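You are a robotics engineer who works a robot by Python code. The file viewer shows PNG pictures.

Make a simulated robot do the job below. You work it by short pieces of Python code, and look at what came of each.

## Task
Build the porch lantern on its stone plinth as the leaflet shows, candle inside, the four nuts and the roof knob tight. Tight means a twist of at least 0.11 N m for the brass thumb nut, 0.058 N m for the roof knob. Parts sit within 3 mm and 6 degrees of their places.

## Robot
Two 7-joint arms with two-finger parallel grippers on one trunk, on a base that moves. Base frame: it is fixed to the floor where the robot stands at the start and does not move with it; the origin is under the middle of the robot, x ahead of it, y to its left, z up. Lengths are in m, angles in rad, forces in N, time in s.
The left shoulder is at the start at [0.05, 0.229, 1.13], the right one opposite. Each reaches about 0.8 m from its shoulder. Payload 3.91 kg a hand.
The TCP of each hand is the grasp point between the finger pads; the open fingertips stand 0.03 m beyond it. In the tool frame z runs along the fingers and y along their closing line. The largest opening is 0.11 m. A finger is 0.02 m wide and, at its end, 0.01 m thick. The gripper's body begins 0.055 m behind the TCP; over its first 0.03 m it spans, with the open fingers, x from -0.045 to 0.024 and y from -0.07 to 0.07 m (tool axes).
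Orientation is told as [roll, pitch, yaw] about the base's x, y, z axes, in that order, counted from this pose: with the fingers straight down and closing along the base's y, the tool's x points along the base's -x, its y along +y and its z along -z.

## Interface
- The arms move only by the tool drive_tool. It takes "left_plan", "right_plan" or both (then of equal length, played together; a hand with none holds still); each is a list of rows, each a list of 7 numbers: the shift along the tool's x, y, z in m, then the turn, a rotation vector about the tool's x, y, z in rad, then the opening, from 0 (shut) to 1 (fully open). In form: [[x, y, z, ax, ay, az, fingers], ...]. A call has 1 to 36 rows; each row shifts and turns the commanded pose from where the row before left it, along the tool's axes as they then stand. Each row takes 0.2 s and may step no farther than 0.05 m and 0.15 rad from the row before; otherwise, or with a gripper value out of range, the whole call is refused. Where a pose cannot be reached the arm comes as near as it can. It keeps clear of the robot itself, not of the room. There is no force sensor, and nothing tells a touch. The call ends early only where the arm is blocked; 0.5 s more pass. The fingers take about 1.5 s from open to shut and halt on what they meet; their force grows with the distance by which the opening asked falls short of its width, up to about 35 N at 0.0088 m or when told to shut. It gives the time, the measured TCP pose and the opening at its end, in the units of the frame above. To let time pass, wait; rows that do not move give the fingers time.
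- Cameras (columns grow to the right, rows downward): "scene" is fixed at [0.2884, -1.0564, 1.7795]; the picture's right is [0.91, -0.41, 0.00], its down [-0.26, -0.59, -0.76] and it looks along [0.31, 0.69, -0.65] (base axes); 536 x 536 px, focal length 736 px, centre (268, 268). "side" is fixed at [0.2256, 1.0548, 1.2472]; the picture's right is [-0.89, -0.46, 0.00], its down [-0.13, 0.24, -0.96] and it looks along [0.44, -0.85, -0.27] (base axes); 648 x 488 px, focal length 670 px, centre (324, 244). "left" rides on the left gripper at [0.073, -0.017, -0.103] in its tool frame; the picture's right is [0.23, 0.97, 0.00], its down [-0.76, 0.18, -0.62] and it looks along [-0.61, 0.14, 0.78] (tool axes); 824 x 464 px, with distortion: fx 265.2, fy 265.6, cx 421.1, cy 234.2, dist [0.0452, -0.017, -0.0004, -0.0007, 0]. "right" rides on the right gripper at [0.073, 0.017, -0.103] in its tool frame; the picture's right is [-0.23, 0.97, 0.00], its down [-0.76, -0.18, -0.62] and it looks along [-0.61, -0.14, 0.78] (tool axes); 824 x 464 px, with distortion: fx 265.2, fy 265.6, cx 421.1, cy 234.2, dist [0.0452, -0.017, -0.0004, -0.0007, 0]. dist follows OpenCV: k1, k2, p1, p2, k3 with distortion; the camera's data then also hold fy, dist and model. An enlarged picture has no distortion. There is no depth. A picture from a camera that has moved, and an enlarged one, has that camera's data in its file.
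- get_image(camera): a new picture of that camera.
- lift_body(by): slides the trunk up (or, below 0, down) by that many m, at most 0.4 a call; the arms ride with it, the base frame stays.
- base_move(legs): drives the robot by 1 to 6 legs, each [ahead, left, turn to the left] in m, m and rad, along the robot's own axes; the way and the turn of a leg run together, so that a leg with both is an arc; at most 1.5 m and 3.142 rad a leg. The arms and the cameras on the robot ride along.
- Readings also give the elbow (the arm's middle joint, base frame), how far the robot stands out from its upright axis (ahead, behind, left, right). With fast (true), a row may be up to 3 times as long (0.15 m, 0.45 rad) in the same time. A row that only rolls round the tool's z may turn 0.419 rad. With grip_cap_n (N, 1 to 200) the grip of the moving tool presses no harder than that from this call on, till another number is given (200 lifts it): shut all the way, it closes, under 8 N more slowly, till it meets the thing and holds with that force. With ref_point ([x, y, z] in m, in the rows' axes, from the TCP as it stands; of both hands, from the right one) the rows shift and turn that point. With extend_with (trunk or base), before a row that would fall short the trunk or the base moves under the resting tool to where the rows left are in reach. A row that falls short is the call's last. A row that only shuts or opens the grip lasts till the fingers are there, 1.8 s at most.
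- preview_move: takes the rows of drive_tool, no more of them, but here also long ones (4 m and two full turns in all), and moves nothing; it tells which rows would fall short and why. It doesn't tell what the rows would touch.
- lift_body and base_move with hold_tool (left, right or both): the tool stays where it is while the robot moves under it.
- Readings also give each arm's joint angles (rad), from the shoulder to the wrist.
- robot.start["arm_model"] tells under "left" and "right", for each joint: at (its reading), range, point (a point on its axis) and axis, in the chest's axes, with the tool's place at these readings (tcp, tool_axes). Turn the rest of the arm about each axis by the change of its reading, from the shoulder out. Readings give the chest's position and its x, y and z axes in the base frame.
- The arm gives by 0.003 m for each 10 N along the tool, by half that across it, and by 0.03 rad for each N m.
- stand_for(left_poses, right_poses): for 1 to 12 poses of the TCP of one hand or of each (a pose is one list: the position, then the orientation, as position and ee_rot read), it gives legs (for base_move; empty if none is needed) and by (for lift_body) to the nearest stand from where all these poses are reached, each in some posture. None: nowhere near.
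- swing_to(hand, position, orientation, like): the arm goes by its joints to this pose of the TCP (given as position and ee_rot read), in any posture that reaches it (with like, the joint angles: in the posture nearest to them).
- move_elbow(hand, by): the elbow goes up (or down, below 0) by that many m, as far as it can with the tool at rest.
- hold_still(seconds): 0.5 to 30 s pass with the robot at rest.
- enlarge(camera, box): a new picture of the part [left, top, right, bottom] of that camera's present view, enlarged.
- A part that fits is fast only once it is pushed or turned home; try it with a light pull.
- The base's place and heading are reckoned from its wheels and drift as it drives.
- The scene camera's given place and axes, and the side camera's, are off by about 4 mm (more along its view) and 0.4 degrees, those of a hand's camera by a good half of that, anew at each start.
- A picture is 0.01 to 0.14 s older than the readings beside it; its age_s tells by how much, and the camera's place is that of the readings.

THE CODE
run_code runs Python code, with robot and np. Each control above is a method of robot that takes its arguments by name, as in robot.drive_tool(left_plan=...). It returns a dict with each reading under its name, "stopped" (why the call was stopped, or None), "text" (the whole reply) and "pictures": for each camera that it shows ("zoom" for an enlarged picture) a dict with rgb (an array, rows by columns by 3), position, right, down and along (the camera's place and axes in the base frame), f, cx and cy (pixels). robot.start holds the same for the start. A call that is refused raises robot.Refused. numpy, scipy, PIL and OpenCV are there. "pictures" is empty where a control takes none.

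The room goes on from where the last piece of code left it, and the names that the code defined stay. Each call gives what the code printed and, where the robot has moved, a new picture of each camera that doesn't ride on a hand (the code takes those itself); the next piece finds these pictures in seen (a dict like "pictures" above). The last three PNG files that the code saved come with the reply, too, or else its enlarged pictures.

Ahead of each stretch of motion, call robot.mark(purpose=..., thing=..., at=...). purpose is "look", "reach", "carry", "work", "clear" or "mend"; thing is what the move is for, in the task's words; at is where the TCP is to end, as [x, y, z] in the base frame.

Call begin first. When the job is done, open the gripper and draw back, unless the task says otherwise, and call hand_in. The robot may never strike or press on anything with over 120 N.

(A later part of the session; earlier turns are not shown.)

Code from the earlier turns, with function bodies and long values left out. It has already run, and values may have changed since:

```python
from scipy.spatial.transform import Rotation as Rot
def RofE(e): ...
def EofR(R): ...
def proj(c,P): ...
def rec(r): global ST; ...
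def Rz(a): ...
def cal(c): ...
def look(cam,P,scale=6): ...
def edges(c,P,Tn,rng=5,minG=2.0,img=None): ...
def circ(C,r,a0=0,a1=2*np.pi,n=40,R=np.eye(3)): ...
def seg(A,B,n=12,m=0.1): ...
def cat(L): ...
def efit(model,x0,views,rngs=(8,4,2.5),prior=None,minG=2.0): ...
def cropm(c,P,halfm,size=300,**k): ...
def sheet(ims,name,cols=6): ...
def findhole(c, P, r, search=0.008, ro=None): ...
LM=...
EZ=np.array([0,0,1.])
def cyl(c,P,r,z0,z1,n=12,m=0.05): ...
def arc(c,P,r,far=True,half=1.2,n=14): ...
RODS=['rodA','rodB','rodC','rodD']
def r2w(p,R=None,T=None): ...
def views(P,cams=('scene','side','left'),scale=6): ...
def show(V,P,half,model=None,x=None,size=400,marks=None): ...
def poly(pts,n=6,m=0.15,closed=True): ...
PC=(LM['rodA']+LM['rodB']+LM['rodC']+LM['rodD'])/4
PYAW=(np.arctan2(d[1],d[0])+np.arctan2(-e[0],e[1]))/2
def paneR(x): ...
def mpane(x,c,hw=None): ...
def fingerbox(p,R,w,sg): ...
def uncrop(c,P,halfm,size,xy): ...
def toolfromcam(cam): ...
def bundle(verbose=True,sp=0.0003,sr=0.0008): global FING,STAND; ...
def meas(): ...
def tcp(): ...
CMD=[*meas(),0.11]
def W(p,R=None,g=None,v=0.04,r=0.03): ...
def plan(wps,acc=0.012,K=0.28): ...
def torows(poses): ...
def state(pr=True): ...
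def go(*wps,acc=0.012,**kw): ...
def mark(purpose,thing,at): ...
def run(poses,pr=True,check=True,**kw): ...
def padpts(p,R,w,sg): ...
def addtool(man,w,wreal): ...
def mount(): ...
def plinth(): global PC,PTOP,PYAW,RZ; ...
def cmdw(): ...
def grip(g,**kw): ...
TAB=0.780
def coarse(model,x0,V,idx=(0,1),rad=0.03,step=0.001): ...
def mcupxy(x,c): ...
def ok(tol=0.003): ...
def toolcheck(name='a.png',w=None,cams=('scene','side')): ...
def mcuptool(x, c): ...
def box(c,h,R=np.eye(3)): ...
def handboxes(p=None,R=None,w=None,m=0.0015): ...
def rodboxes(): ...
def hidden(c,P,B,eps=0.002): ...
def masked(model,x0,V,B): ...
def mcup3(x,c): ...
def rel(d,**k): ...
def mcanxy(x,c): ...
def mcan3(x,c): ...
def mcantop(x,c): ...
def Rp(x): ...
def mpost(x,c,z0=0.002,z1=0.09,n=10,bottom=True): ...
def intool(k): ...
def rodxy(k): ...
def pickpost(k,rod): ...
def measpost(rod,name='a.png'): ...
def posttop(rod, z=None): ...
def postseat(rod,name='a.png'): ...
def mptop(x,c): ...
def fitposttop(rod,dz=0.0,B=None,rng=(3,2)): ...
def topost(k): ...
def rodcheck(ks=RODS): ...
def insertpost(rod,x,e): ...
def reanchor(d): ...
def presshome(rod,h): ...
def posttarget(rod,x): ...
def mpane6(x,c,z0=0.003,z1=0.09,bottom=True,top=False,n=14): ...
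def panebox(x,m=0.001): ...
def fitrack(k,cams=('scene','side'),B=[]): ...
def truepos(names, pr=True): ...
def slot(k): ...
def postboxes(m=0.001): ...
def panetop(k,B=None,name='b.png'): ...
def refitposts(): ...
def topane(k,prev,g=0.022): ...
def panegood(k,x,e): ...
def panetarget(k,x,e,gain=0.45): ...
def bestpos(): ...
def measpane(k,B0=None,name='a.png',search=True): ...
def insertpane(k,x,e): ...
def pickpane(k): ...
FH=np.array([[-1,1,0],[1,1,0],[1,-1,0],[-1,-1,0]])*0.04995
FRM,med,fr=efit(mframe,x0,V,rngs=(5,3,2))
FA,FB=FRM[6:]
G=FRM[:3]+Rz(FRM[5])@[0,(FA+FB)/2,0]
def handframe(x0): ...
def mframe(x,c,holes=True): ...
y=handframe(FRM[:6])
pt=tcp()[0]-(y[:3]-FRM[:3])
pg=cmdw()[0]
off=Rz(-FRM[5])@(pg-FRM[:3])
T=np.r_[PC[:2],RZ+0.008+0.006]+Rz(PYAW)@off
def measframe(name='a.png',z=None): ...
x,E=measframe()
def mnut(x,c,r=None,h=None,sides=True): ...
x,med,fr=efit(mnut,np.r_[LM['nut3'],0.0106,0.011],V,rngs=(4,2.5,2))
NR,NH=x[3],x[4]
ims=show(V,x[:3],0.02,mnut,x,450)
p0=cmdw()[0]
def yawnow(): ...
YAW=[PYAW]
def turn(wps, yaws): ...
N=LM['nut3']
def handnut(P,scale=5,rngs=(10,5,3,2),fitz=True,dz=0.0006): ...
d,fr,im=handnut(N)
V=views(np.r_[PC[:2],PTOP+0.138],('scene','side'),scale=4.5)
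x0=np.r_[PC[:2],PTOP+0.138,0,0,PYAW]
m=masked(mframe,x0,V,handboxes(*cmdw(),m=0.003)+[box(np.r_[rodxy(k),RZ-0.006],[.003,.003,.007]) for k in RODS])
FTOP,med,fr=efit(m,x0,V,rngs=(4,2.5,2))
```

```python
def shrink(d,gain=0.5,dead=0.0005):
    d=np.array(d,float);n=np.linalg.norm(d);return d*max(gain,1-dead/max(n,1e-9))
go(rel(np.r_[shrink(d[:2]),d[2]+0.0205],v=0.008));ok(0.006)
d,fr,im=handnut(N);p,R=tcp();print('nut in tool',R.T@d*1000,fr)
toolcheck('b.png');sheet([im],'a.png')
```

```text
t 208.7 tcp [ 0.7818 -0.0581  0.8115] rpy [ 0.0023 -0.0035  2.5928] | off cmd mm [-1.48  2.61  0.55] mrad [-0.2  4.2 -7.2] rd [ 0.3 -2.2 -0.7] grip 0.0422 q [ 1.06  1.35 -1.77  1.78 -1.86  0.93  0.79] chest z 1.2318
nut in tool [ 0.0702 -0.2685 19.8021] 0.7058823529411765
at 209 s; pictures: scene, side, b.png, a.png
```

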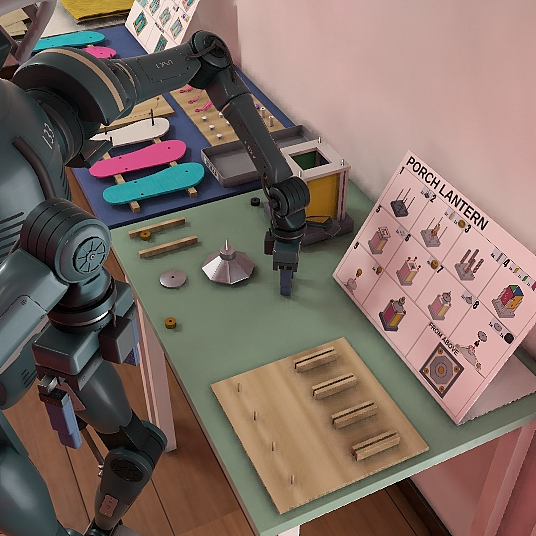

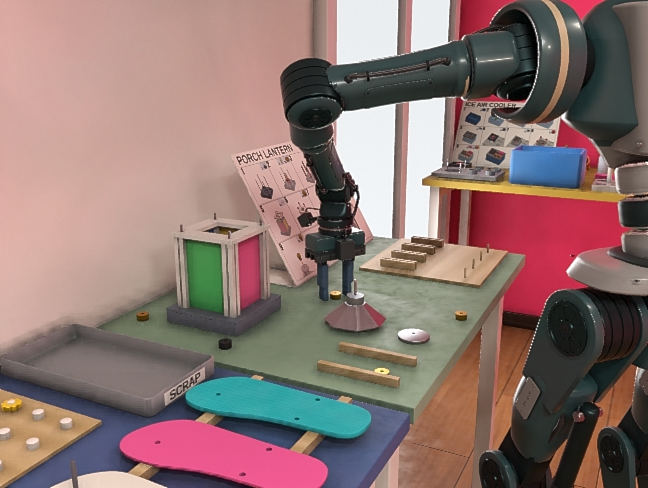

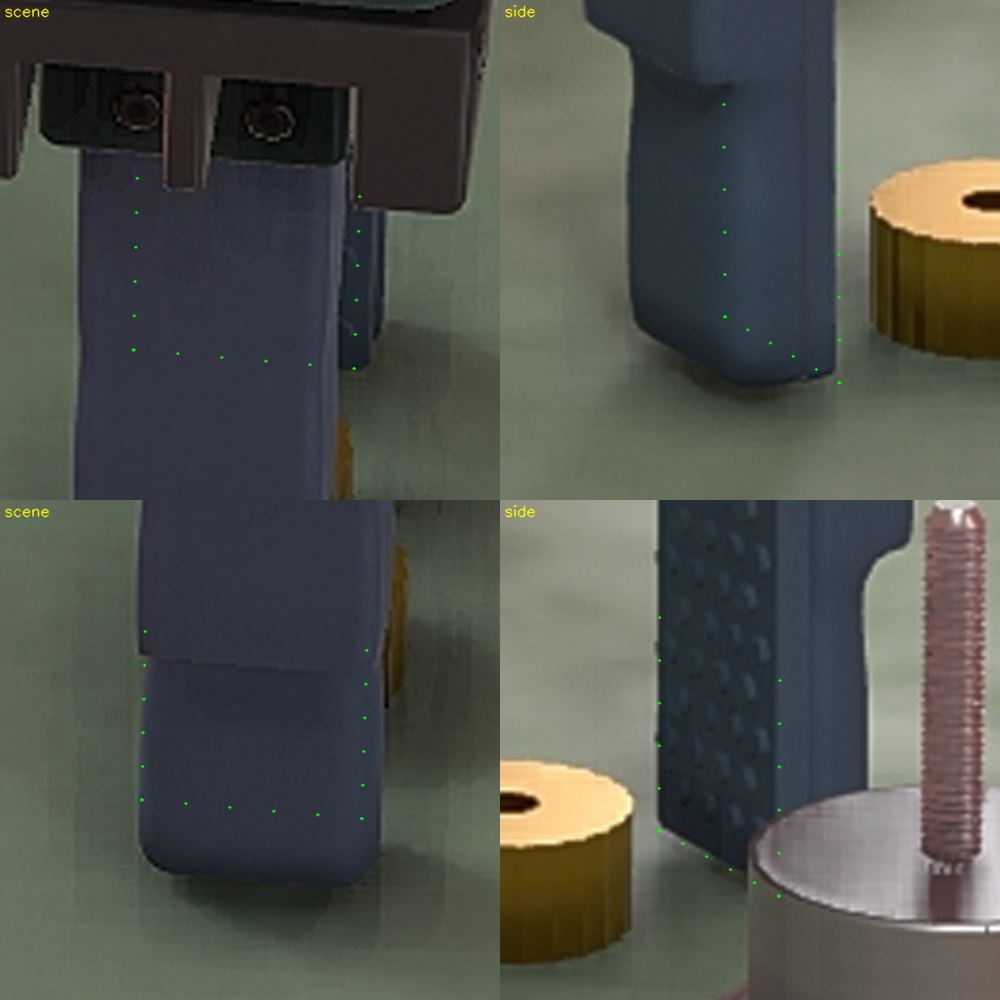

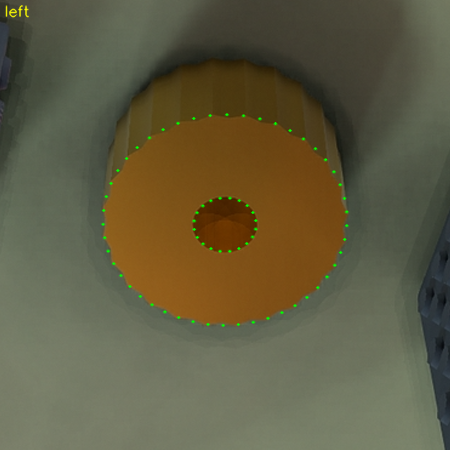

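```python
grip(0.0,grip_cap_n=15);assert 0.019<ST['left_grip_width']<0.024
pg=cmdw()[0];NZ=0.0203
T=np.r_[rodxy('rodC'),RZ+0.004+0.011+NZ];mark('carry','brass thumb nut',T-EZ*0.006)
go(W(pg+EZ*0.1,2.9,r=0.05),W([0.81,-0.01,T[2]+0.03],4.0,r=0.05),W(T+EZ*0.022,4.75,r=0.02),W(T,v=0.01))
def pinboxes(skip=None): return [box(np.r_[rodxy(k),RZ-0.006],[.003,.003,.007]) for k in RODS if k!=skip]
NUTS={}
def nutboxes(skip=None): return [box(np.r_[rodxy(k),FTOP[2]+0.006],[.012,.012,.007]) for k in NUTS if k!=skip]
def handlantern(pr=True,extra=[]):
    # reading error of the hand camera's pose, from the top frame: returns true tool position and yaw error
    d0=tcp()[0]-bestpos();V=[cal(z) for z in [look('left',FTOP[:3]+Rz(PYAW)@h*0.75,2.5) for h in FH] if z is not None]
    def mm(y,c):
        R=Rz(y[3]);sq=np.array([[1,1,0],[-1,1,0],[-1,-1,0],[1,-1,0]]);return cat([poly(sq*FA@R.T+y[:3],24,0.03),poly(sq*FB@R.T+y[:3],14,0.06)])
    y0=np.r_[FTOP[:3]+d0,FTOP[5]];m=masked(mm,y0,V,handboxes(m=0.003)+pinboxes()+nutboxes()+extra)
    y,med,fr=efit(m,y0,V,rngs=(12,6,3,2),prior=[.002,.002,.001,.003]);p,R=tcp();Q=Rz(FTOP[5]-y[3])
    pt=FTOP[:3]+Q@(p-y[:3])
    if pr: print('true-cmd',((pt-cmdw()[0])*1000).round(2),'yaw read err',round((y[3]-FTOP[5])*1000,1),round(med,2),round(fr,2))
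    return pt,Q@R,(V,m,y)
def fixednut(P,rod,search=True):
    V=views(P-EZ*0.005,('scene','side'));m=masked(mnut,P,V,handboxes(*cmdw(),m=0.0012));x0=P
    if search: x0=coarse(m,P,V,rad=0.002,step=0.0004)
    x,med,fr=efit(m,x0,V,rngs=(4,2.5,2));return x,fr,show(V,P-EZ*0.005,0.025,m,x,450,marks=circ(np.r_[rodxy(rod),RZ],0.0015,n=10)[0])
def measnut(rod,name='a.png'):
    p=bestpos();d,fr,im=handnut(p-EZ*NZ);pt,Rt,dbg=handlantern(extra=[box(tcp()[0]+d-EZ*0.0055,[.012,.012,.007])])
    tip=np.r_[rodxy(rod),RZ];x,fr2,ims=fixednut(pt+d,rod)
    print('nut in tool',(tcp()[1].T@d*1000).round(2),'| bottom-tip by hand',((pt+d-EZ*NH-tip)*1000).round(2),'by fixed',((x-EZ*NH-tip)*1000).round(2),round(fr2,2))
    sheet(ims+[im],name);return (x+pt+d)/2-EZ*NH-tip,d
e,d=measnut('rodC')
```

```text
t 210.0 tcp [ 0.7811 -0.0582  0.8126] rpy [ 0.0014 -0.0039  2.6005] | off cmd mm [-2.14  2.46  1.66] mrad [0.8 4.1 0.5] rd [ 1.3 -2.2 -1.8] grip 0.0208 q [ 1.06  1.35 -1.77  1.78 -1.86  0.93  0.79] chest z 1.2318
t 214.6 tcp [0.8679 0.0661 0.9964] rpy [-0.0038  0.     -1.5399] | off cmd mm [-2.15 -0.99  1.79] mrad [-0.1  3.8 -6.7] rd [ 2.2  0.9 -0.4] grip 0.021 q [ 1.27  1.76 -1.46  1.71 -1.54  1.38  2.35] chest z 1.229
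true-cmd [-0.22  0.28  1.17] yaw read err -0.9 0.35 0.87
nut in tool [-0.93 -0.21 20.3 ] | bottom-tip by hand [-0.47 -0.65  5.29] by fixed [-0.73 -0.88  5.2 ] 0.99
at 215 s; pictures: scene, side, a.png
```

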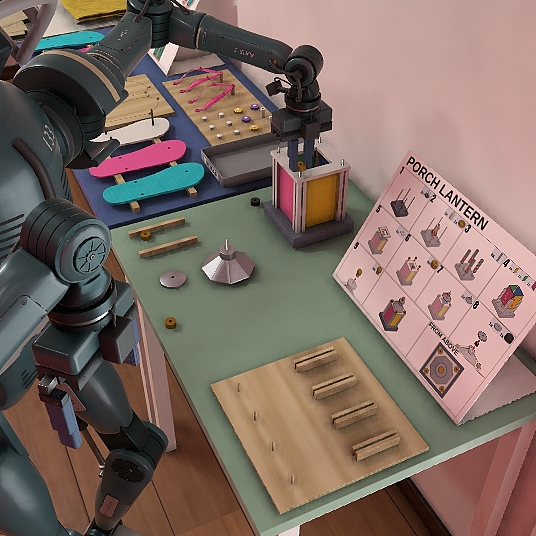

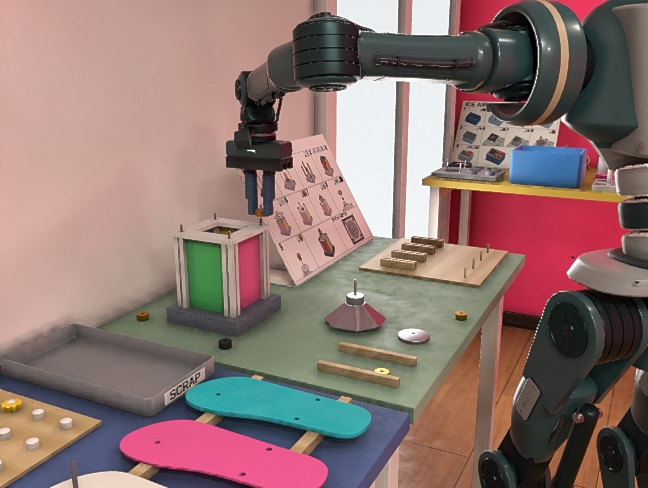

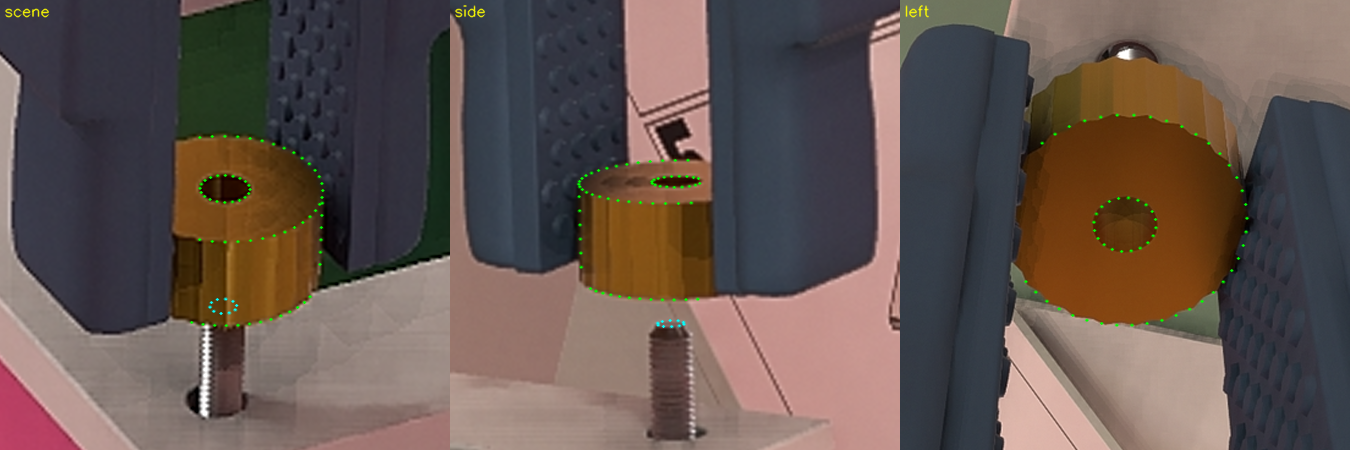

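```python
go(rel(np.r_[-shrink(e[:2],0.6),-e[2]-0.0032],v=0.003),acc=0.003)
e,d=measnut('rodC')
print(ST['text'].split('\n')[11])
```

```text
t 215.8 tcp [0.8699 0.0664 0.9872] rpy [-0.0037  0.0004 -1.5403] | off cmd mm [-0.53 -1.18  1.01] mrad [ 0.3  3.7 -7.1] rd [ 1.2  2.  -1.3] grip 0.021 q [ 1.25  1.76 -1.48  1.7  -1.54  1.35  2.35] chest z 1.229
true-cmd [ 0.11 -0.07  0.65] yaw read err -0.5 0.33 0.88
nut in tool [-0.98 -0.17 20.41] | bottom-tip by hand [ 0.25 -0.58 -3.8 ] by fixed [ 0.03 -0.59 -3.78] 0.99
left joints allow a turn about the tool's z of: [5.236, -0.524]
at 216 s; pictures: scene, side, a.png
```

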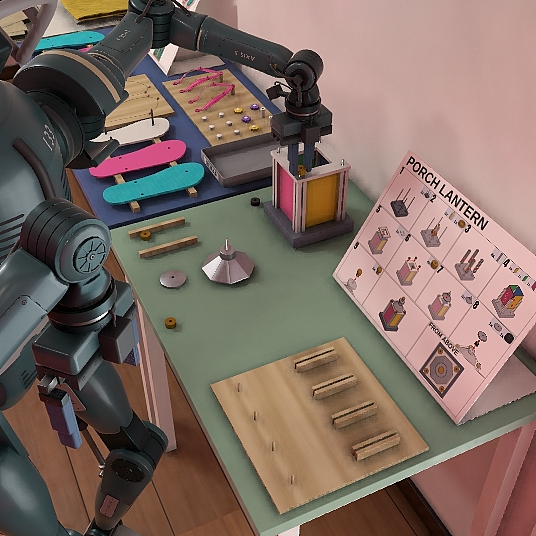

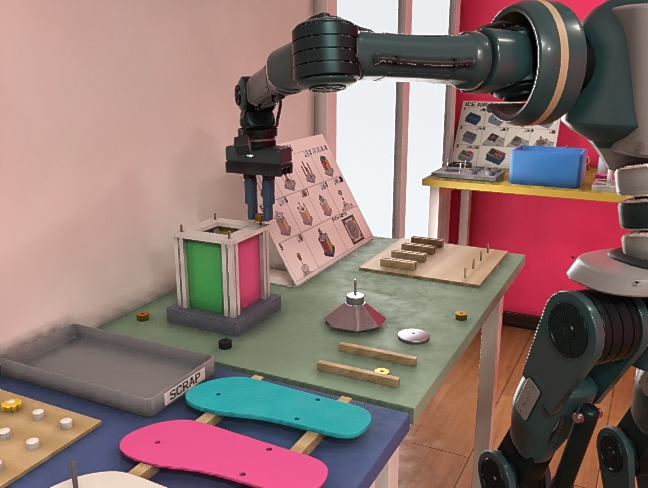

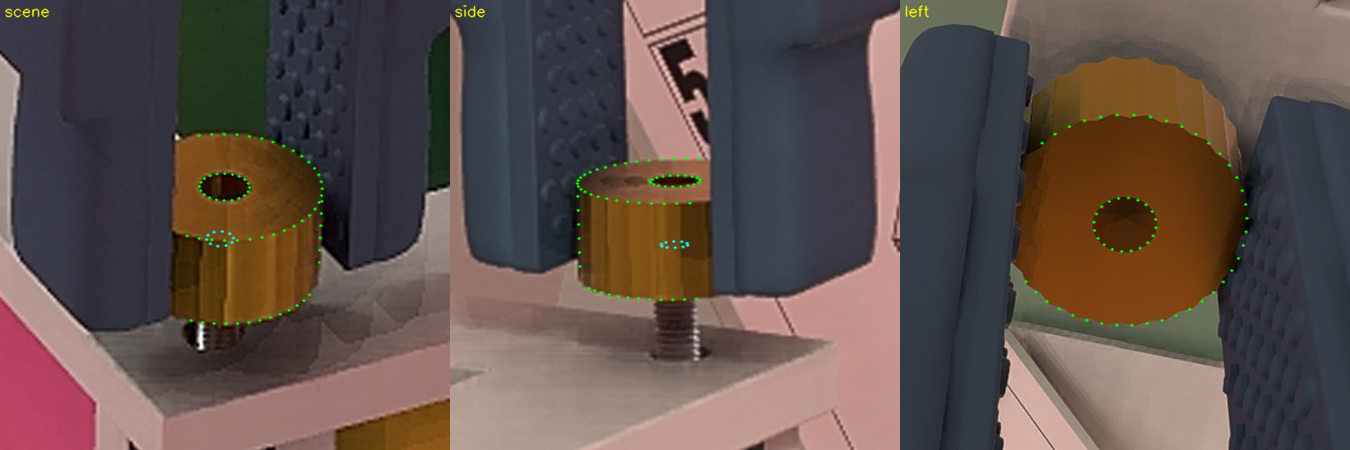

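```python
go(rel([0,0.0003,-0.004],v=0.002),acc=0.003)
e,d=measnut('rodC')
```

```text
t 216.8 tcp [0.8697 0.0659 0.9831] rpy [-0.0045  0.0009 -1.5403] | off cmd mm [-0.73 -2.03  0.96] mrad [ 0.8  4.6 -7.1] rd [ 2.5  2.5 -0.4] grip 0.0207 q [ 1.25  1.75 -1.48  1.7  -1.54  1.34  2.35] chest z 1.229
true-cmd [ 0.11 -0.35  0.86] yaw read err -0.8 0.29 0.87
nut in tool [-1.28 -0.08 21.25] | bottom-tip by hand [ 0.34 -0.86 -8.42] by fixed [-0.03 -0.37 -7.51] 0.99
at 217 s; pictures: scene, side, a.png
```

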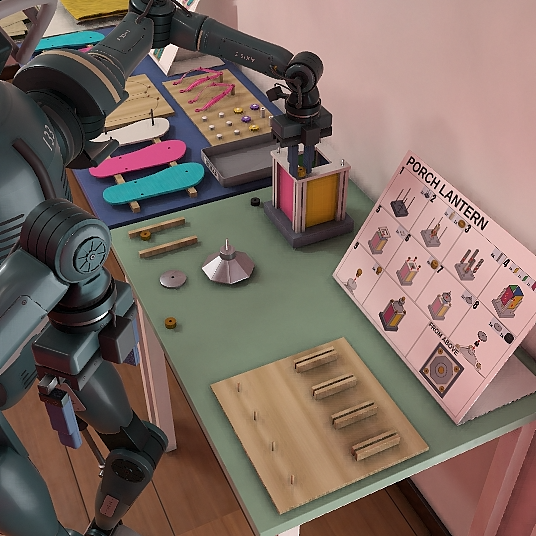

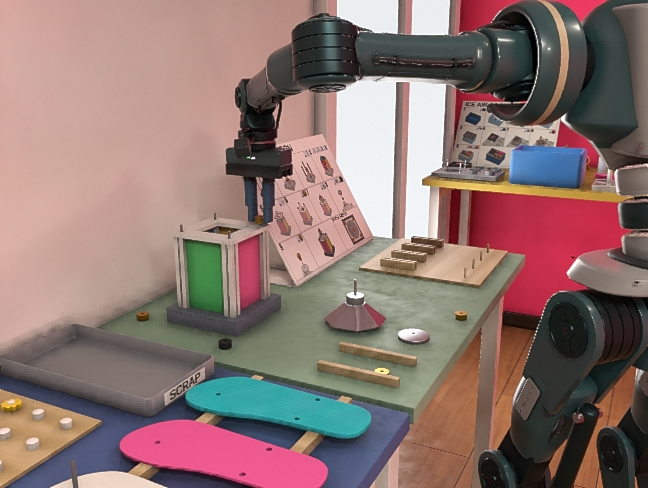

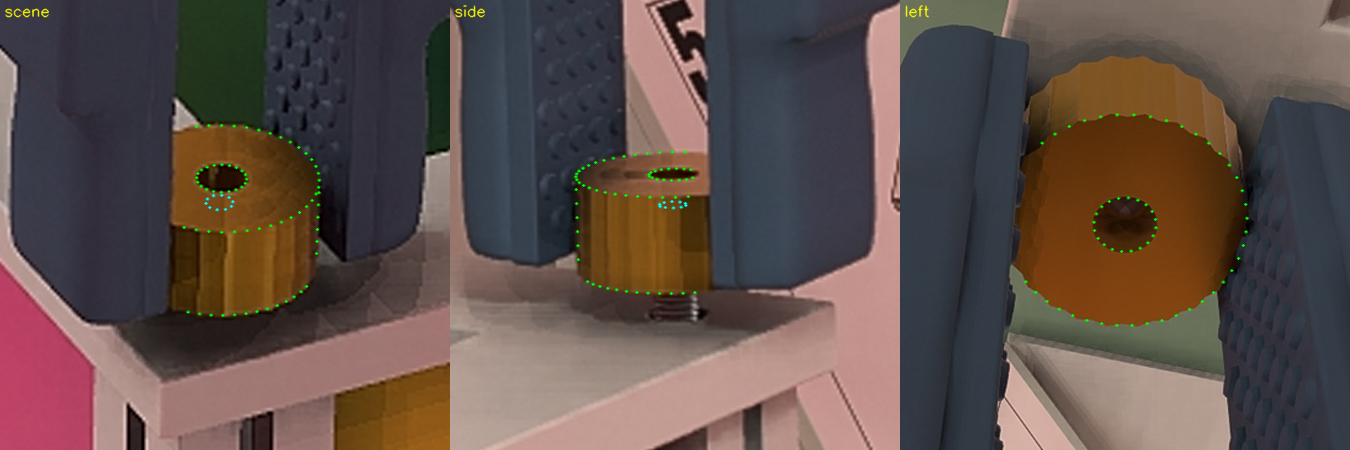

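```python
go(rel([0,0.0001,-0.004],v=0.002),acc=0.003)
e,d=measnut('rodC')
```

```text
t 217.5 tcp [0.8704 0.0672 0.981 ] rpy [-0.0015  0.0017 -1.5391] | off cmd mm [ 0.01 -0.82  2.85] mrad [ 1.7  1.5 -5.9] rd [0.8 0.3 0.7] grip 0.0206 q [ 1.25  1.75 -1.48  1.7  -1.54  1.33  2.34] chest z 1.2291
true-cmd [ 0.09 -0.26  3.25] yaw read err -1.1 0.32 0.87
nut in tool [-1.2  -0.09 21.36] | bottom-tip by hand [  0.37  -0.57 -10.15] by fixed [  0.71   1.21 -10.09] 0.8
at 218 s; pictures: scene, side, a.png
```

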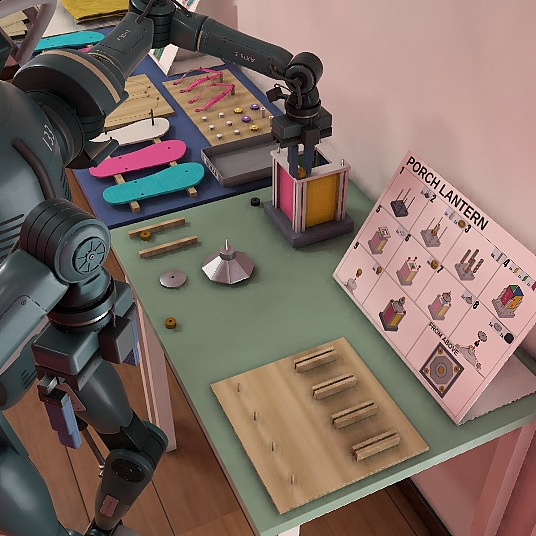

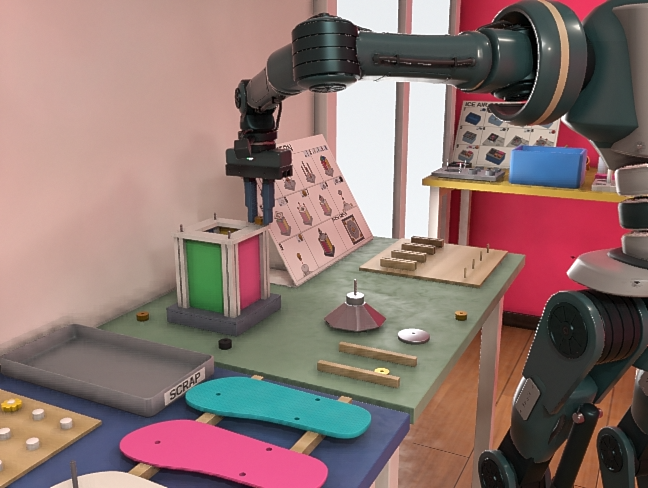

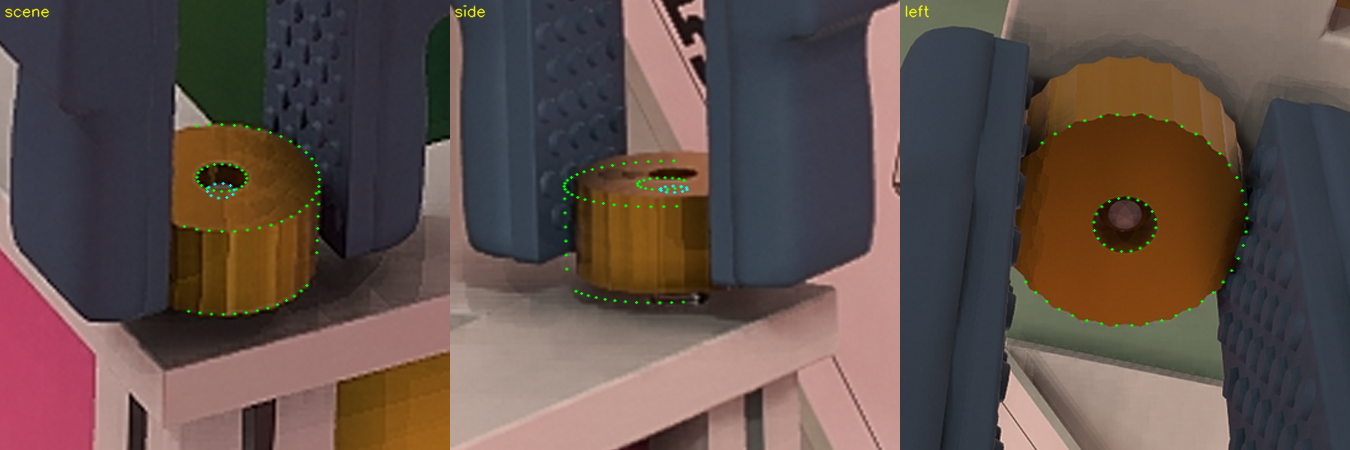

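```python
def nutgap(rod,guess=0.002,name='a.png',pr=True):
    P=np.r_[rodxy(rod),FTOP[2]+NH+guess];V=views(P-EZ*0.005,('scene','side'));B=handboxes(*cmdw(),m=0.0012)+[box(np.r_[rodxy(rod),RZ],[.002,.002,.002])]
    m=masked(mnut,P,V,B);best=None
    for dz in np.arange(-0.002,0.0021,0.001):
        x,med,fr=efit(m,P+EZ*dz,V,rngs=(3,2),prior=[.0003,.0003,1]);sc_=fr-0.1*med
        if best is None or sc_>best[0]: best=(sc_,x,med,fr)
    _,x,med,fr=best
    if pr: print('gap mm',round((x[2]-NH-FTOP[2])*1000,2),'xy',((x-P)[:2]*1000).round(2),round(med,2),round(fr,2))
    ims=show(V,P-EZ*0.005,0.025,m,x,450);z=look('left',P+tcp()[0]-bestpos(),5)
    if z is not None: ims.append(cropm(cal(z),P+tcp()[0]-bestpos(),0.022,450))
    if name: sheet(ims,name)
    return x[2]-NH-FTOP[2]
def rollrows(a,g,step=0.4):
    n=max(int(np.ceil(abs(a)/step))+1,2);w=np.ones(n);w[0]=w[-1]=0.5;w*=a/w.sum()
    return [[0,0,0,0,0,float(t),float(g/0.11)] for t in w]
def rawrun(rows,ref=None,pr=True,**kw):
    if ref is not None: kw['ref_point']=[float(t) for t in ref]
    r=rec(robot.drive_tool(left_plan=rows,**kw));ref=np.zeros(3) if ref is None else np.array(ref)
    p,R=CMD[0]+CMD[1]@ref,CMD[1]
    for w in rows: p=p+R@np.array(w[:3]);R=R@Rot.from_rotvec(w[3:6]).as_matrix()
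    CMD[0],CMD[1],CMD[2]=p-R@ref,R,rows[-1][6]*0.11
    if r['stopped']: CMD[0],CMD[1]=meas();state();raise RuntimeError(r['stopped'])
    state(pr)
def room():
    v=ST["left joints allow a turn about the tool's z of"];q=ST['left_joint angles'][6];return q+2.9,q-2.9
g=nutgap('rodC',0.003,name='b.png')
mark('work','brass thumb nut',cmdw()[0])
a=room()[0];print(a)
rawrun(rollrows(a,0.0),ref=[-0.0007,0,0.025])
g=nutgap('rodC',0.0025);pt,Rt,_=handlantern()
```

```text
gap mm 3.35 xy [ 0.05 -0.03] 0.14 0.98
5.244
t 220.9 tcp [0.8698 0.0668 0.9803] rpy [-0.0016  0.0022 -0.4999] | off cmd mm [-0.01 -0.8   2.12] mrad [-0.4  2.7 -5.9] rd [ 0.8 -0.   0.4] grip 0.0197 q [ 1.32  1.75 -1.56  1.7  -1.55  1.34 -2.9 ] chest z 1.2309
gap mm 2.67 xy [ 0.05 -0.19] 0.18 0.91
true-cmd [-0.72 -0.08  2.51] yaw read err -15.0 0.24 0.82
at 221 s; pictures: scene, side, b.png, a.png
```

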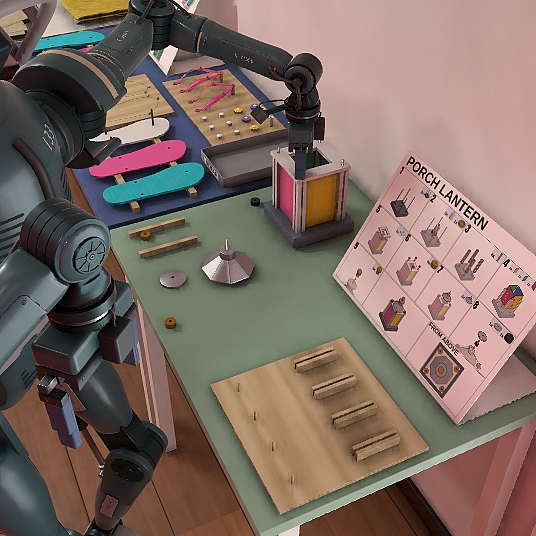

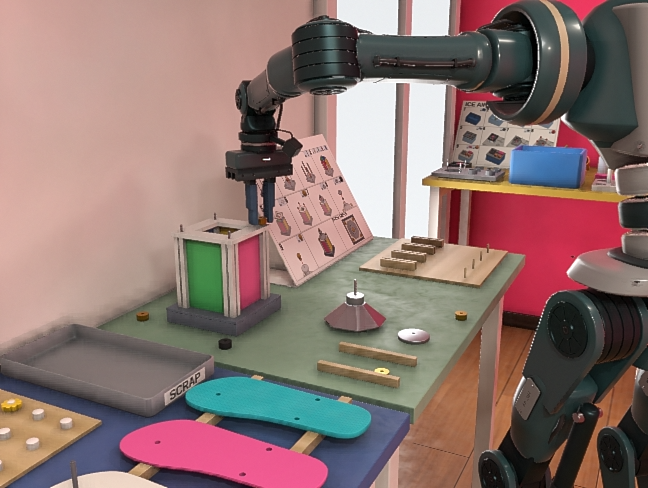

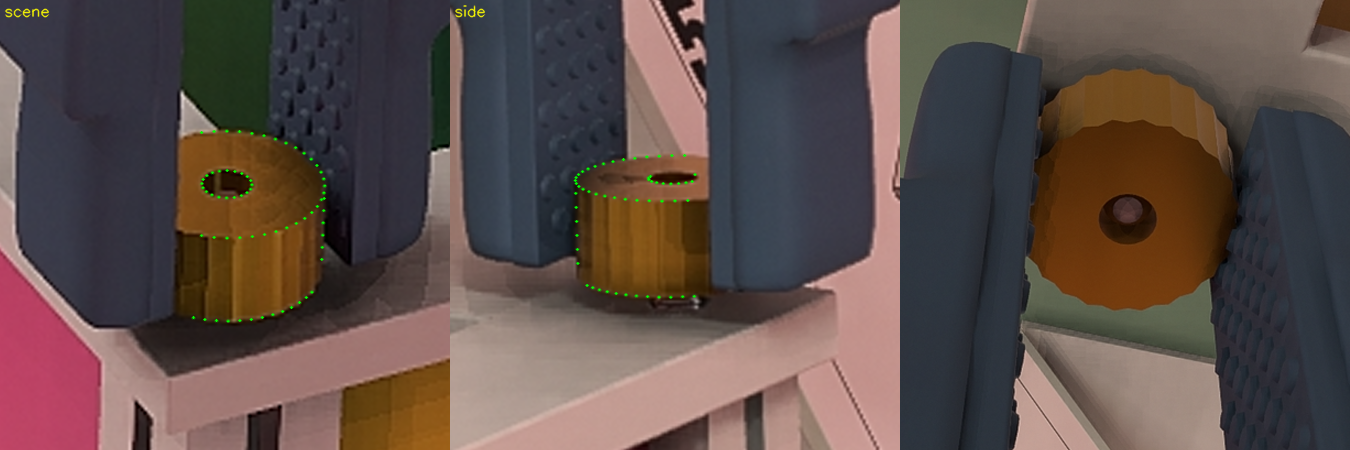

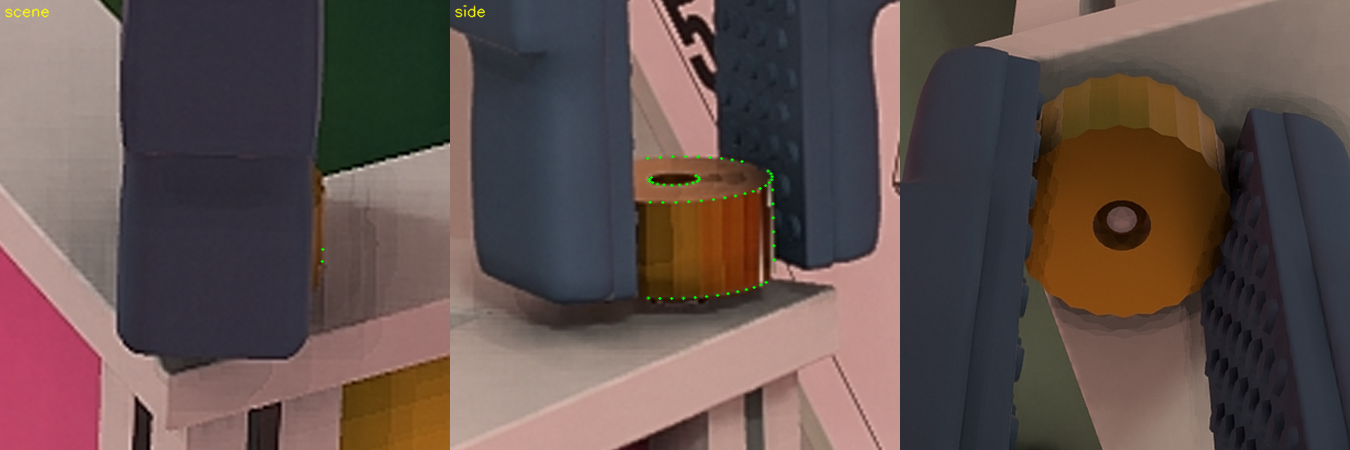

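```python
def fitframe(pr=True):
    global FTOP
    V=views(FTOP[:3],('scene','side'),scale=4.5);m=masked(mframe,FTOP,V,handboxes(*cmdw(),m=0.003)+pinboxes()+[box(np.r_[rodxy(k),FTOP[2]+0.007],[.013,.013,.009]) for k in NUTS])
    x,med,fr=efit(m,FTOP,V,rngs=(5,2.5,2))
    if pr: print('frame moved',((x-FTOP)*1000).round(2),round(med,2),round(fr,2))
    FTOP=x
def nutintool(rod,gap):
    # the nut's axis relative to the tool, from the hand camera, with the height taken from the commanded pose
    P=np.r_[rodxy(rod),FTOP[2]+NH+gap];d0=tcp()[0]-bestpos();c=cal(look('left',P+d0,5));Pz=P+d0
    m=masked(lambda x,c:circ(x[:3],NR,n=60),Pz,[c],handboxes(m=0.001));x0=coarse(m,Pz,[c],rad=0.003,step=0.0004)
    x,med,fr=efit(m,x0,[c],rngs=(5,4,3),prior=[1,1,1e-6]);p,R=tcp()
    return x-p,cropm(c,x,0.022,450,pts=m(x,c)[0],label='left')
NUTS['rodC']=1
def rewind(gopen=0.031):
    rawrun([[0,0,0,0,0,0,gopen/0.11]]+rollrows(room()[1],gopen))
rewind();fitframe()
g=nutgap('rodC',g,name='b.png');pt,Rt,_=handlantern();d,im=nutintool('rodC',g);print('nut from tool',d*1000,'tool from rod',(pt[:2]-rodxy('rodC'))*1000,'tips over frame',(pt[2]-0.03-FTOP[2])*1000);sheet([im],'a.png')
```

```text
t 224.9 tcp [0.8701 0.0669 0.979 ] rpy [-0.0002  0.0026 -0.9826] | off cmd mm [ 0.22 -0.74  0.81] mrad [ 2.1  1.6 -1.4] rd [ 1.5 -0.3  0.3] grip 0.0309 q [ 1.24  1.75 -1.49  1.7  -1.54  1.32  2.91] chest z 1.2281
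frame moved [0.16 0.04 0.07 0.27 3.17 0.11] 0.35 0.91
gap mm 2.62 xy [0.14 0.02] 0.17 0.95
true-cmd [-0.8  -0.34  2.15] yaw read err 9.5 0.39 0.88
nut from tool [  0.1376  -0.2027 -18.2681] tool from rod [-1.0257  0.1524] tips over frame 3.4641505016262952
at 225 s; pictures: scene, side, b.png, a.png
```

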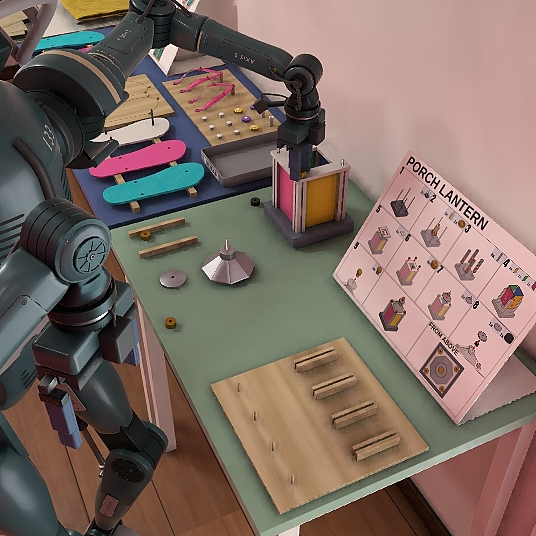

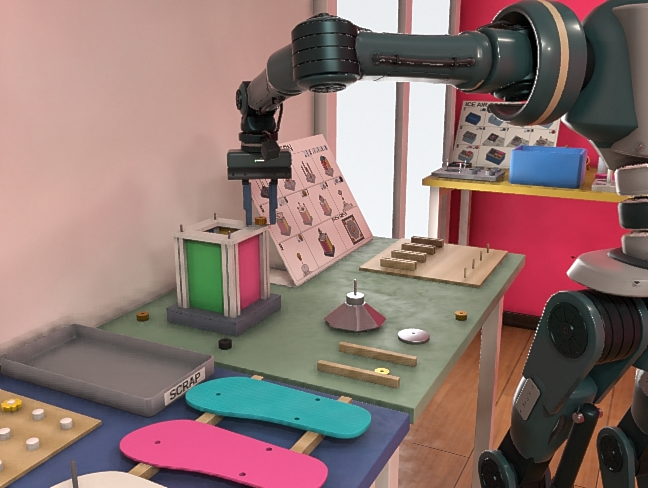

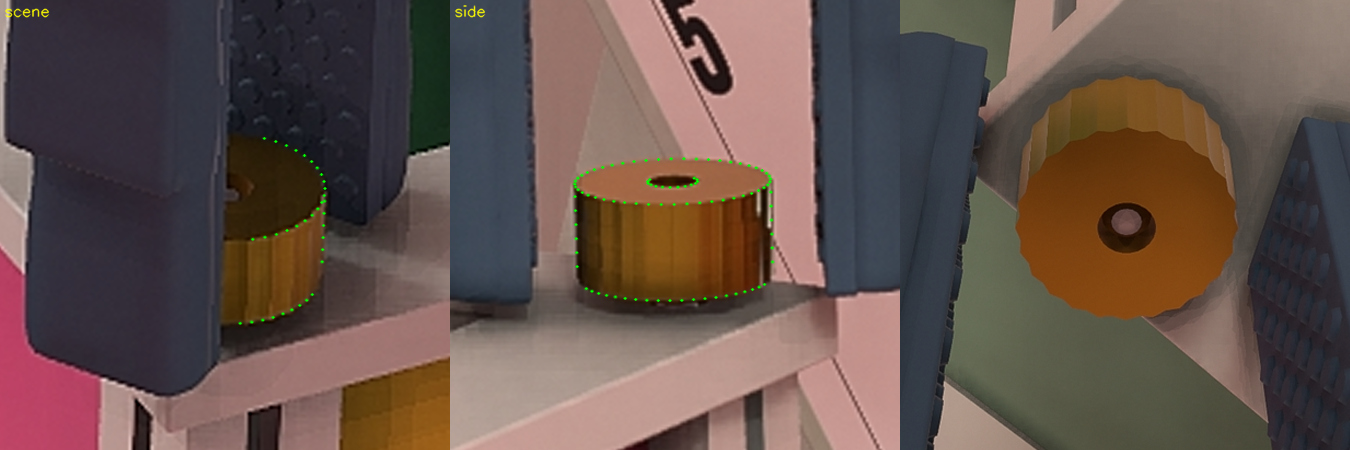

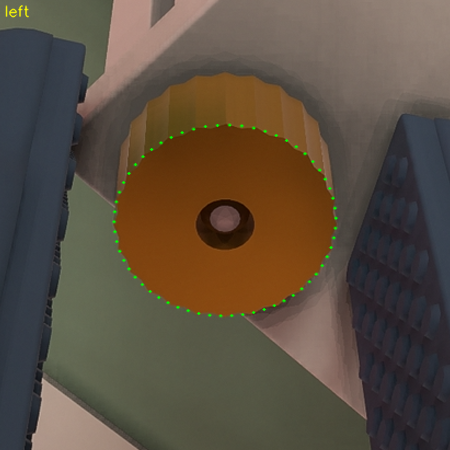

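```python
FTOP[3:5]=0;FTOP[2]=PTOP+0.1379
def yawlag():
    R=tcp()[1];R2=r2w(ST['left_position'],RofE(ST['left_ee_rot']))[1];Rc=cmdw()[1]
    return np.round([Rot.from_matrix(Q@Rc.T).as_rotvec()[2]*1000 for Q in(R,R2)],1)
def stroke(a=None,F=15,step=0.4):
    rawrun([[0,0,0,0,0,0,0]]+rollrows(room()[0] if a is None else a,0.0,step),grip_cap_n=F)
def recentre(d,tol=0.0007):
    if np.linalg.norm(d[:2])>tol: go(rel(np.r_[shrink(d[:2]),0],v=0.003),acc=0.003)
for i in range(3):
    stroke();g=nutgap('rodC',g-0.0007,name='a.png');print('lag',yawlag())
    rewind();d,im=nutintool('rodC',g);g=nutgap('rodC',g,name='b.png');print('nut from tool',(d*1000).round(2));assert np.linalg.norm(d[:2])<0.002;recentre(d)
```

```text
t 229.4 tcp [0.8728 0.0659 0.9786] rpy [-0.0001 -0.0092 -0.5134] | off cmd mm [ 2.92 -1.69  0.4 ] mrad [-4.6 -8.  -7.4] rd [ 0.3  0.4 -0.5] grip 0.0196 q [ 1.31  1.75 -1.56  1.7  -1.56  1.32 -2.91] chest z 1.2301
gap mm 1.98 xy [-0.11 -0.01] 0.15 0.94
lag [-7.4 -6.7]
t 233.4 tcp [0.8699 0.0664 0.9796] rpy [ 0.0004  0.0014 -0.9775] | off cmd mm [ 0.08 -1.22  1.41] mrad [1.4 0.5 2.7] rd [ 1.6  0.8 -0. ] grip 0.0309 q [ 1.32  1.75 -1.56  1.7  -1.56  1.33  2.92] chest z 1.2294
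gap mm 1.96 xy [0.03 0.03] 0.19 0.93
nut from tool [ -0.24  -0.51 -19.18]
t 237.6 tcp [0.8705 0.0661 0.9788] rpy [ 0.0001  0.0026 -0.5118] | off cmd mm [ 0.68 -1.52  0.62] mrad [1.3 2.2 0.2] rd [ 0.2  1.3 -1. ] grip 0.0213 q [ 1.29  1.75 -1.54  1.7  -1.55  1.33 -2.91] chest z 1.2292
gap mm 1.15 xy [ 0.17 -0.31] 0.17 0.95
lag [ 0.2 -0.7]
t 241.6 tcp [0.8703 0.0655 0.9787] rpy [-0.0009 -0.0022 -0.9838] | off cmd mm [ 0.44 -2.17  0.55] mrad [-2.4 -0.4  3.3] rd [-0.1  3.5  0.5] grip 0.0311 q [ 1.27  1.75 -1.52  1.7  -1.54  1.32  2.9 ] chest z 1.2295
gap mm 1.22 xy [-0.02  0.02] 0.16 0.97
nut from tool [ -0.21  -0.44 -19.72]
t 246.8 tcp [0.8704 0.066  0.9782] rpy [-0.0023  0.001  -0.5113] | off cmd mm [ 0.52 -1.58 -0.  ] mrad [-1.5  2.  -3.3] rd [0.3 1.4 0.1] grip 0.02 q [ 1.33  1.75 -1.57  1.7  -1.56  1.33 -2.91] chest z 1.2298
gap mm 0.4 xy [ 0.07 -0.34] 0.17 0.97
lag [-3.3 -4.7]
t 251.6 tcp [0.8691 0.0662 0.9799] rpy [-0.0021  0.0002 -0.9873] | off cmd mm [-0.76 -1.39  1.75] mrad [-1.   1.9 -2.1] rd [ 1.6  0.8 -1.2] grip 0.0307 q [ 1.32  1.75 -1.56  1.7  -1.56  1.33  2.9 ] chest z 1.2287
gap mm 0.46 xy [0.04 0.07] 0.18 0.97
nut from tool [  0.18   0.29 -20.65]
at 252 s; pictures: scene, side, a.png, b.png
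```

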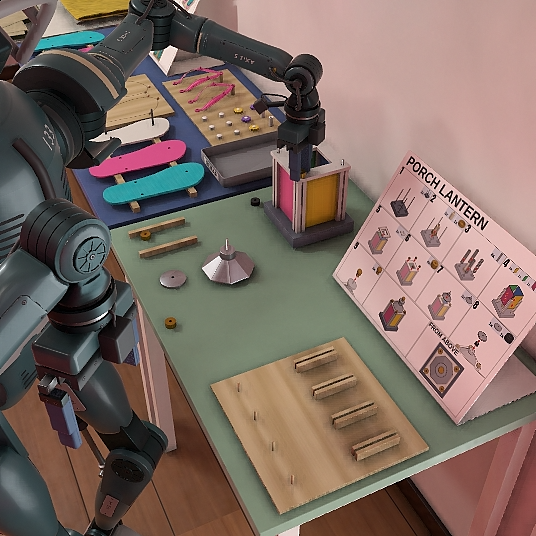

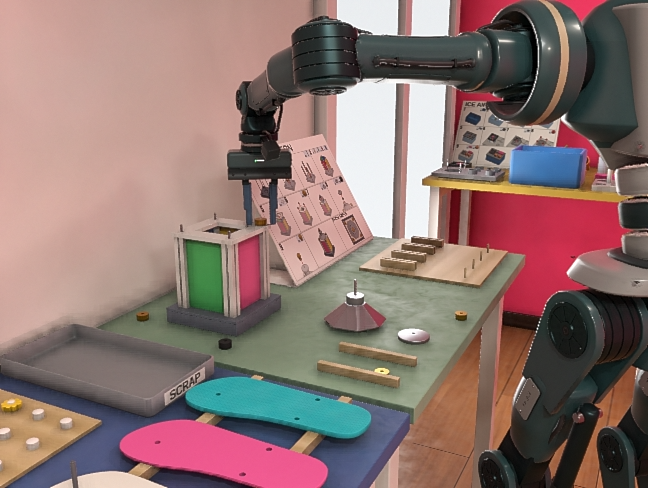

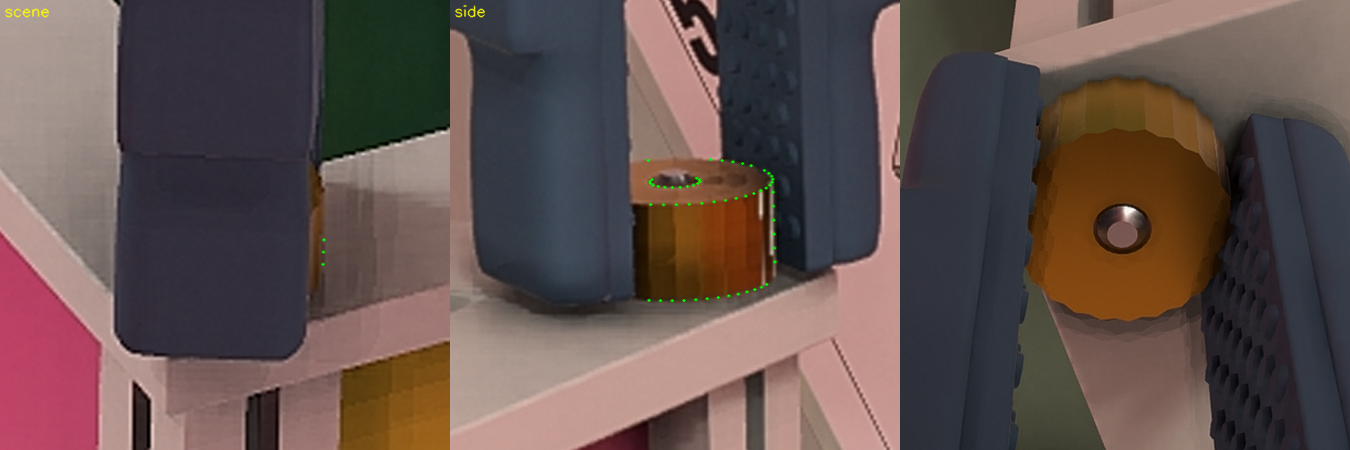

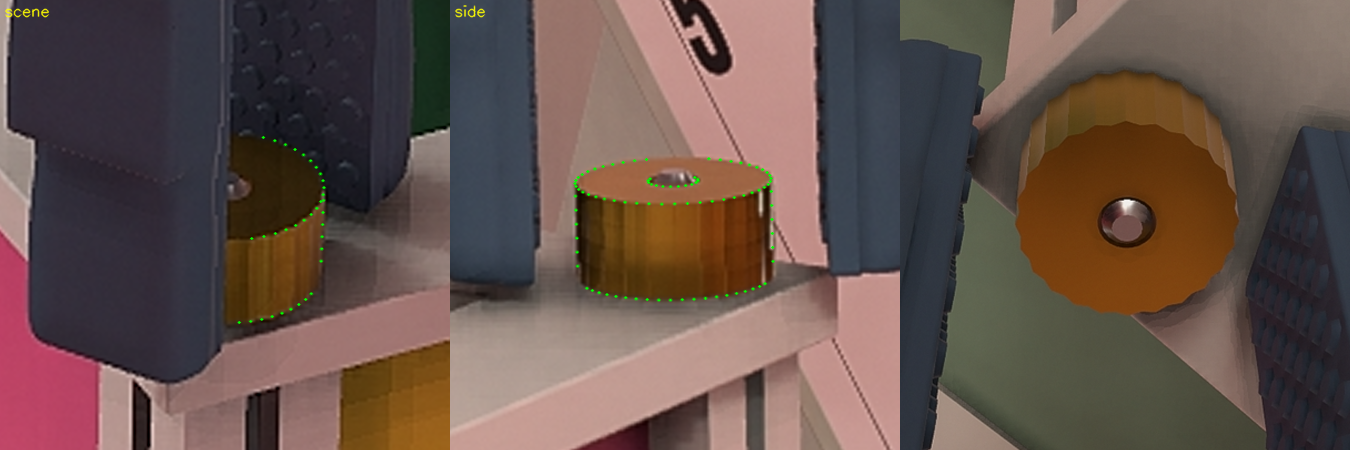

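```python
def flutes(rod,gap,N=None,r=None):
    r=NR if r is None else r
    P=np.r_[rodxy(rod),FTOP[2]+NH+gap];d0=tcp()[0]-bestpos();c=cal(look('left',P+d0,6));Pz=P+d0;p,R=tcp()
    m=masked(lambda x,c:circ(x[:3],r,n=60),Pz,[c],handboxes(m=0.001));x0=coarse(m,Pz,[c],rad=0.003,step=0.0004)
    x,med,fr=efit(m,x0,[c],rngs=(6,5,4),prior=[1,1,1e-6])
    n=720;Rt=Rz(EofR(R)[2]);Pp,T=circ(x,r,n=n,R=Rt);ang=(np.arange(n)+.5)*2*np.pi/n
    e,nn,okk=edges(c,Pp,T,rng=7);okk&=~hidden(c,Pp,handboxes(m=0.0015));off=((e-proj(c,Pp))*nn).sum(1);sg=np.sign(((proj(c,Pp)-proj(c,x))*nn).sum(1));off*=sg
    def amp(k):
        A=np.stack([np.cos(k*ang),np.sin(k*ang),np.ones(n),np.cos(ang),np.sin(ang),np.cos(2*ang),np.sin(2*ang)],1)[okk];s=np.linalg.lstsq(A,off[okk],rcond=None)[0];return np.hypot(s[0],s[1]),np.arctan2(s[1],s[0])
    if N is None:
        print([(k,round(amp(k)[0],2)) for k in range(18,34)]);N=max(range(18,34),key=lambda k:amp(k)[0])
    a,ph=amp(N);return N,a,ph/N
NF,a,ph=flutes('rodC',g);print(NF,a,ph)
grip(0.0,grip_cap_n=15);print(flutes('rodC',g,NF))
rawrun(rollrows(2.0,0.0));g=nutgap('rodC',0.0002);print('lag',yawlag(),flutes('rodC',g,NF))
```

```text
[(18, np.float64(0.11)), (19, np.float64(0.13)), (20, np.float64(0.14)), (21, np.float64(0.19)), (22, np.float64(0.27)), (23, np.float64(0.21)), (24, np.float64(1.53)), (25, np.float64(0.35)), (26, np.float64(0.21)), (27, np.float64(0.23)), (28, np.float64(0.23)), (29, np.float64(0.19)), (30, np.float64(0.19)), (31, np.float64(0.15)), (32, np.float64(0.14)), (33, np.float64(0.09))]
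24 1.5316971703935631 -0.018248484788399796
t 253.0 tcp [0.8695 0.0666 0.9799] rpy [-0.0017  0.0009 -0.9872] | off cmd mm [-0.34 -1.02  1.71] mrad [-0.2  1.9 -2. ] rd [ 1.6  0.8 -1.2] grip 0.0211 q [ 1.32  1.75 -1.56  1.7  -1.56  1.34  2.9 ] chest z 1.2287
(24, np.float64(1.1515968788121445), np.float64(-0.012675816864899618))
t 254.6 tcp [0.8693 0.0672 0.9787] rpy [ 0.0037  0.0008 -2.9888] | off cmd mm [-0.58 -0.43  0.5 ] mrad [-3.5 -1.4 -3.6] rd [ 1.1 -0.8 -0.1] grip 0.021 q [ 1.3   1.75 -1.54  1.7  -1.55  1.33  0.9 ] chest z 1.2291
gap mm 0.24 xy [-0.01  0.05] 0.23 0.95
lag [-3.6 -3.5] (24, np.float64(1.4293434939936867), np.float64(0.015262375692708411))
at 255 s; pictures: scene, side, a.png
```

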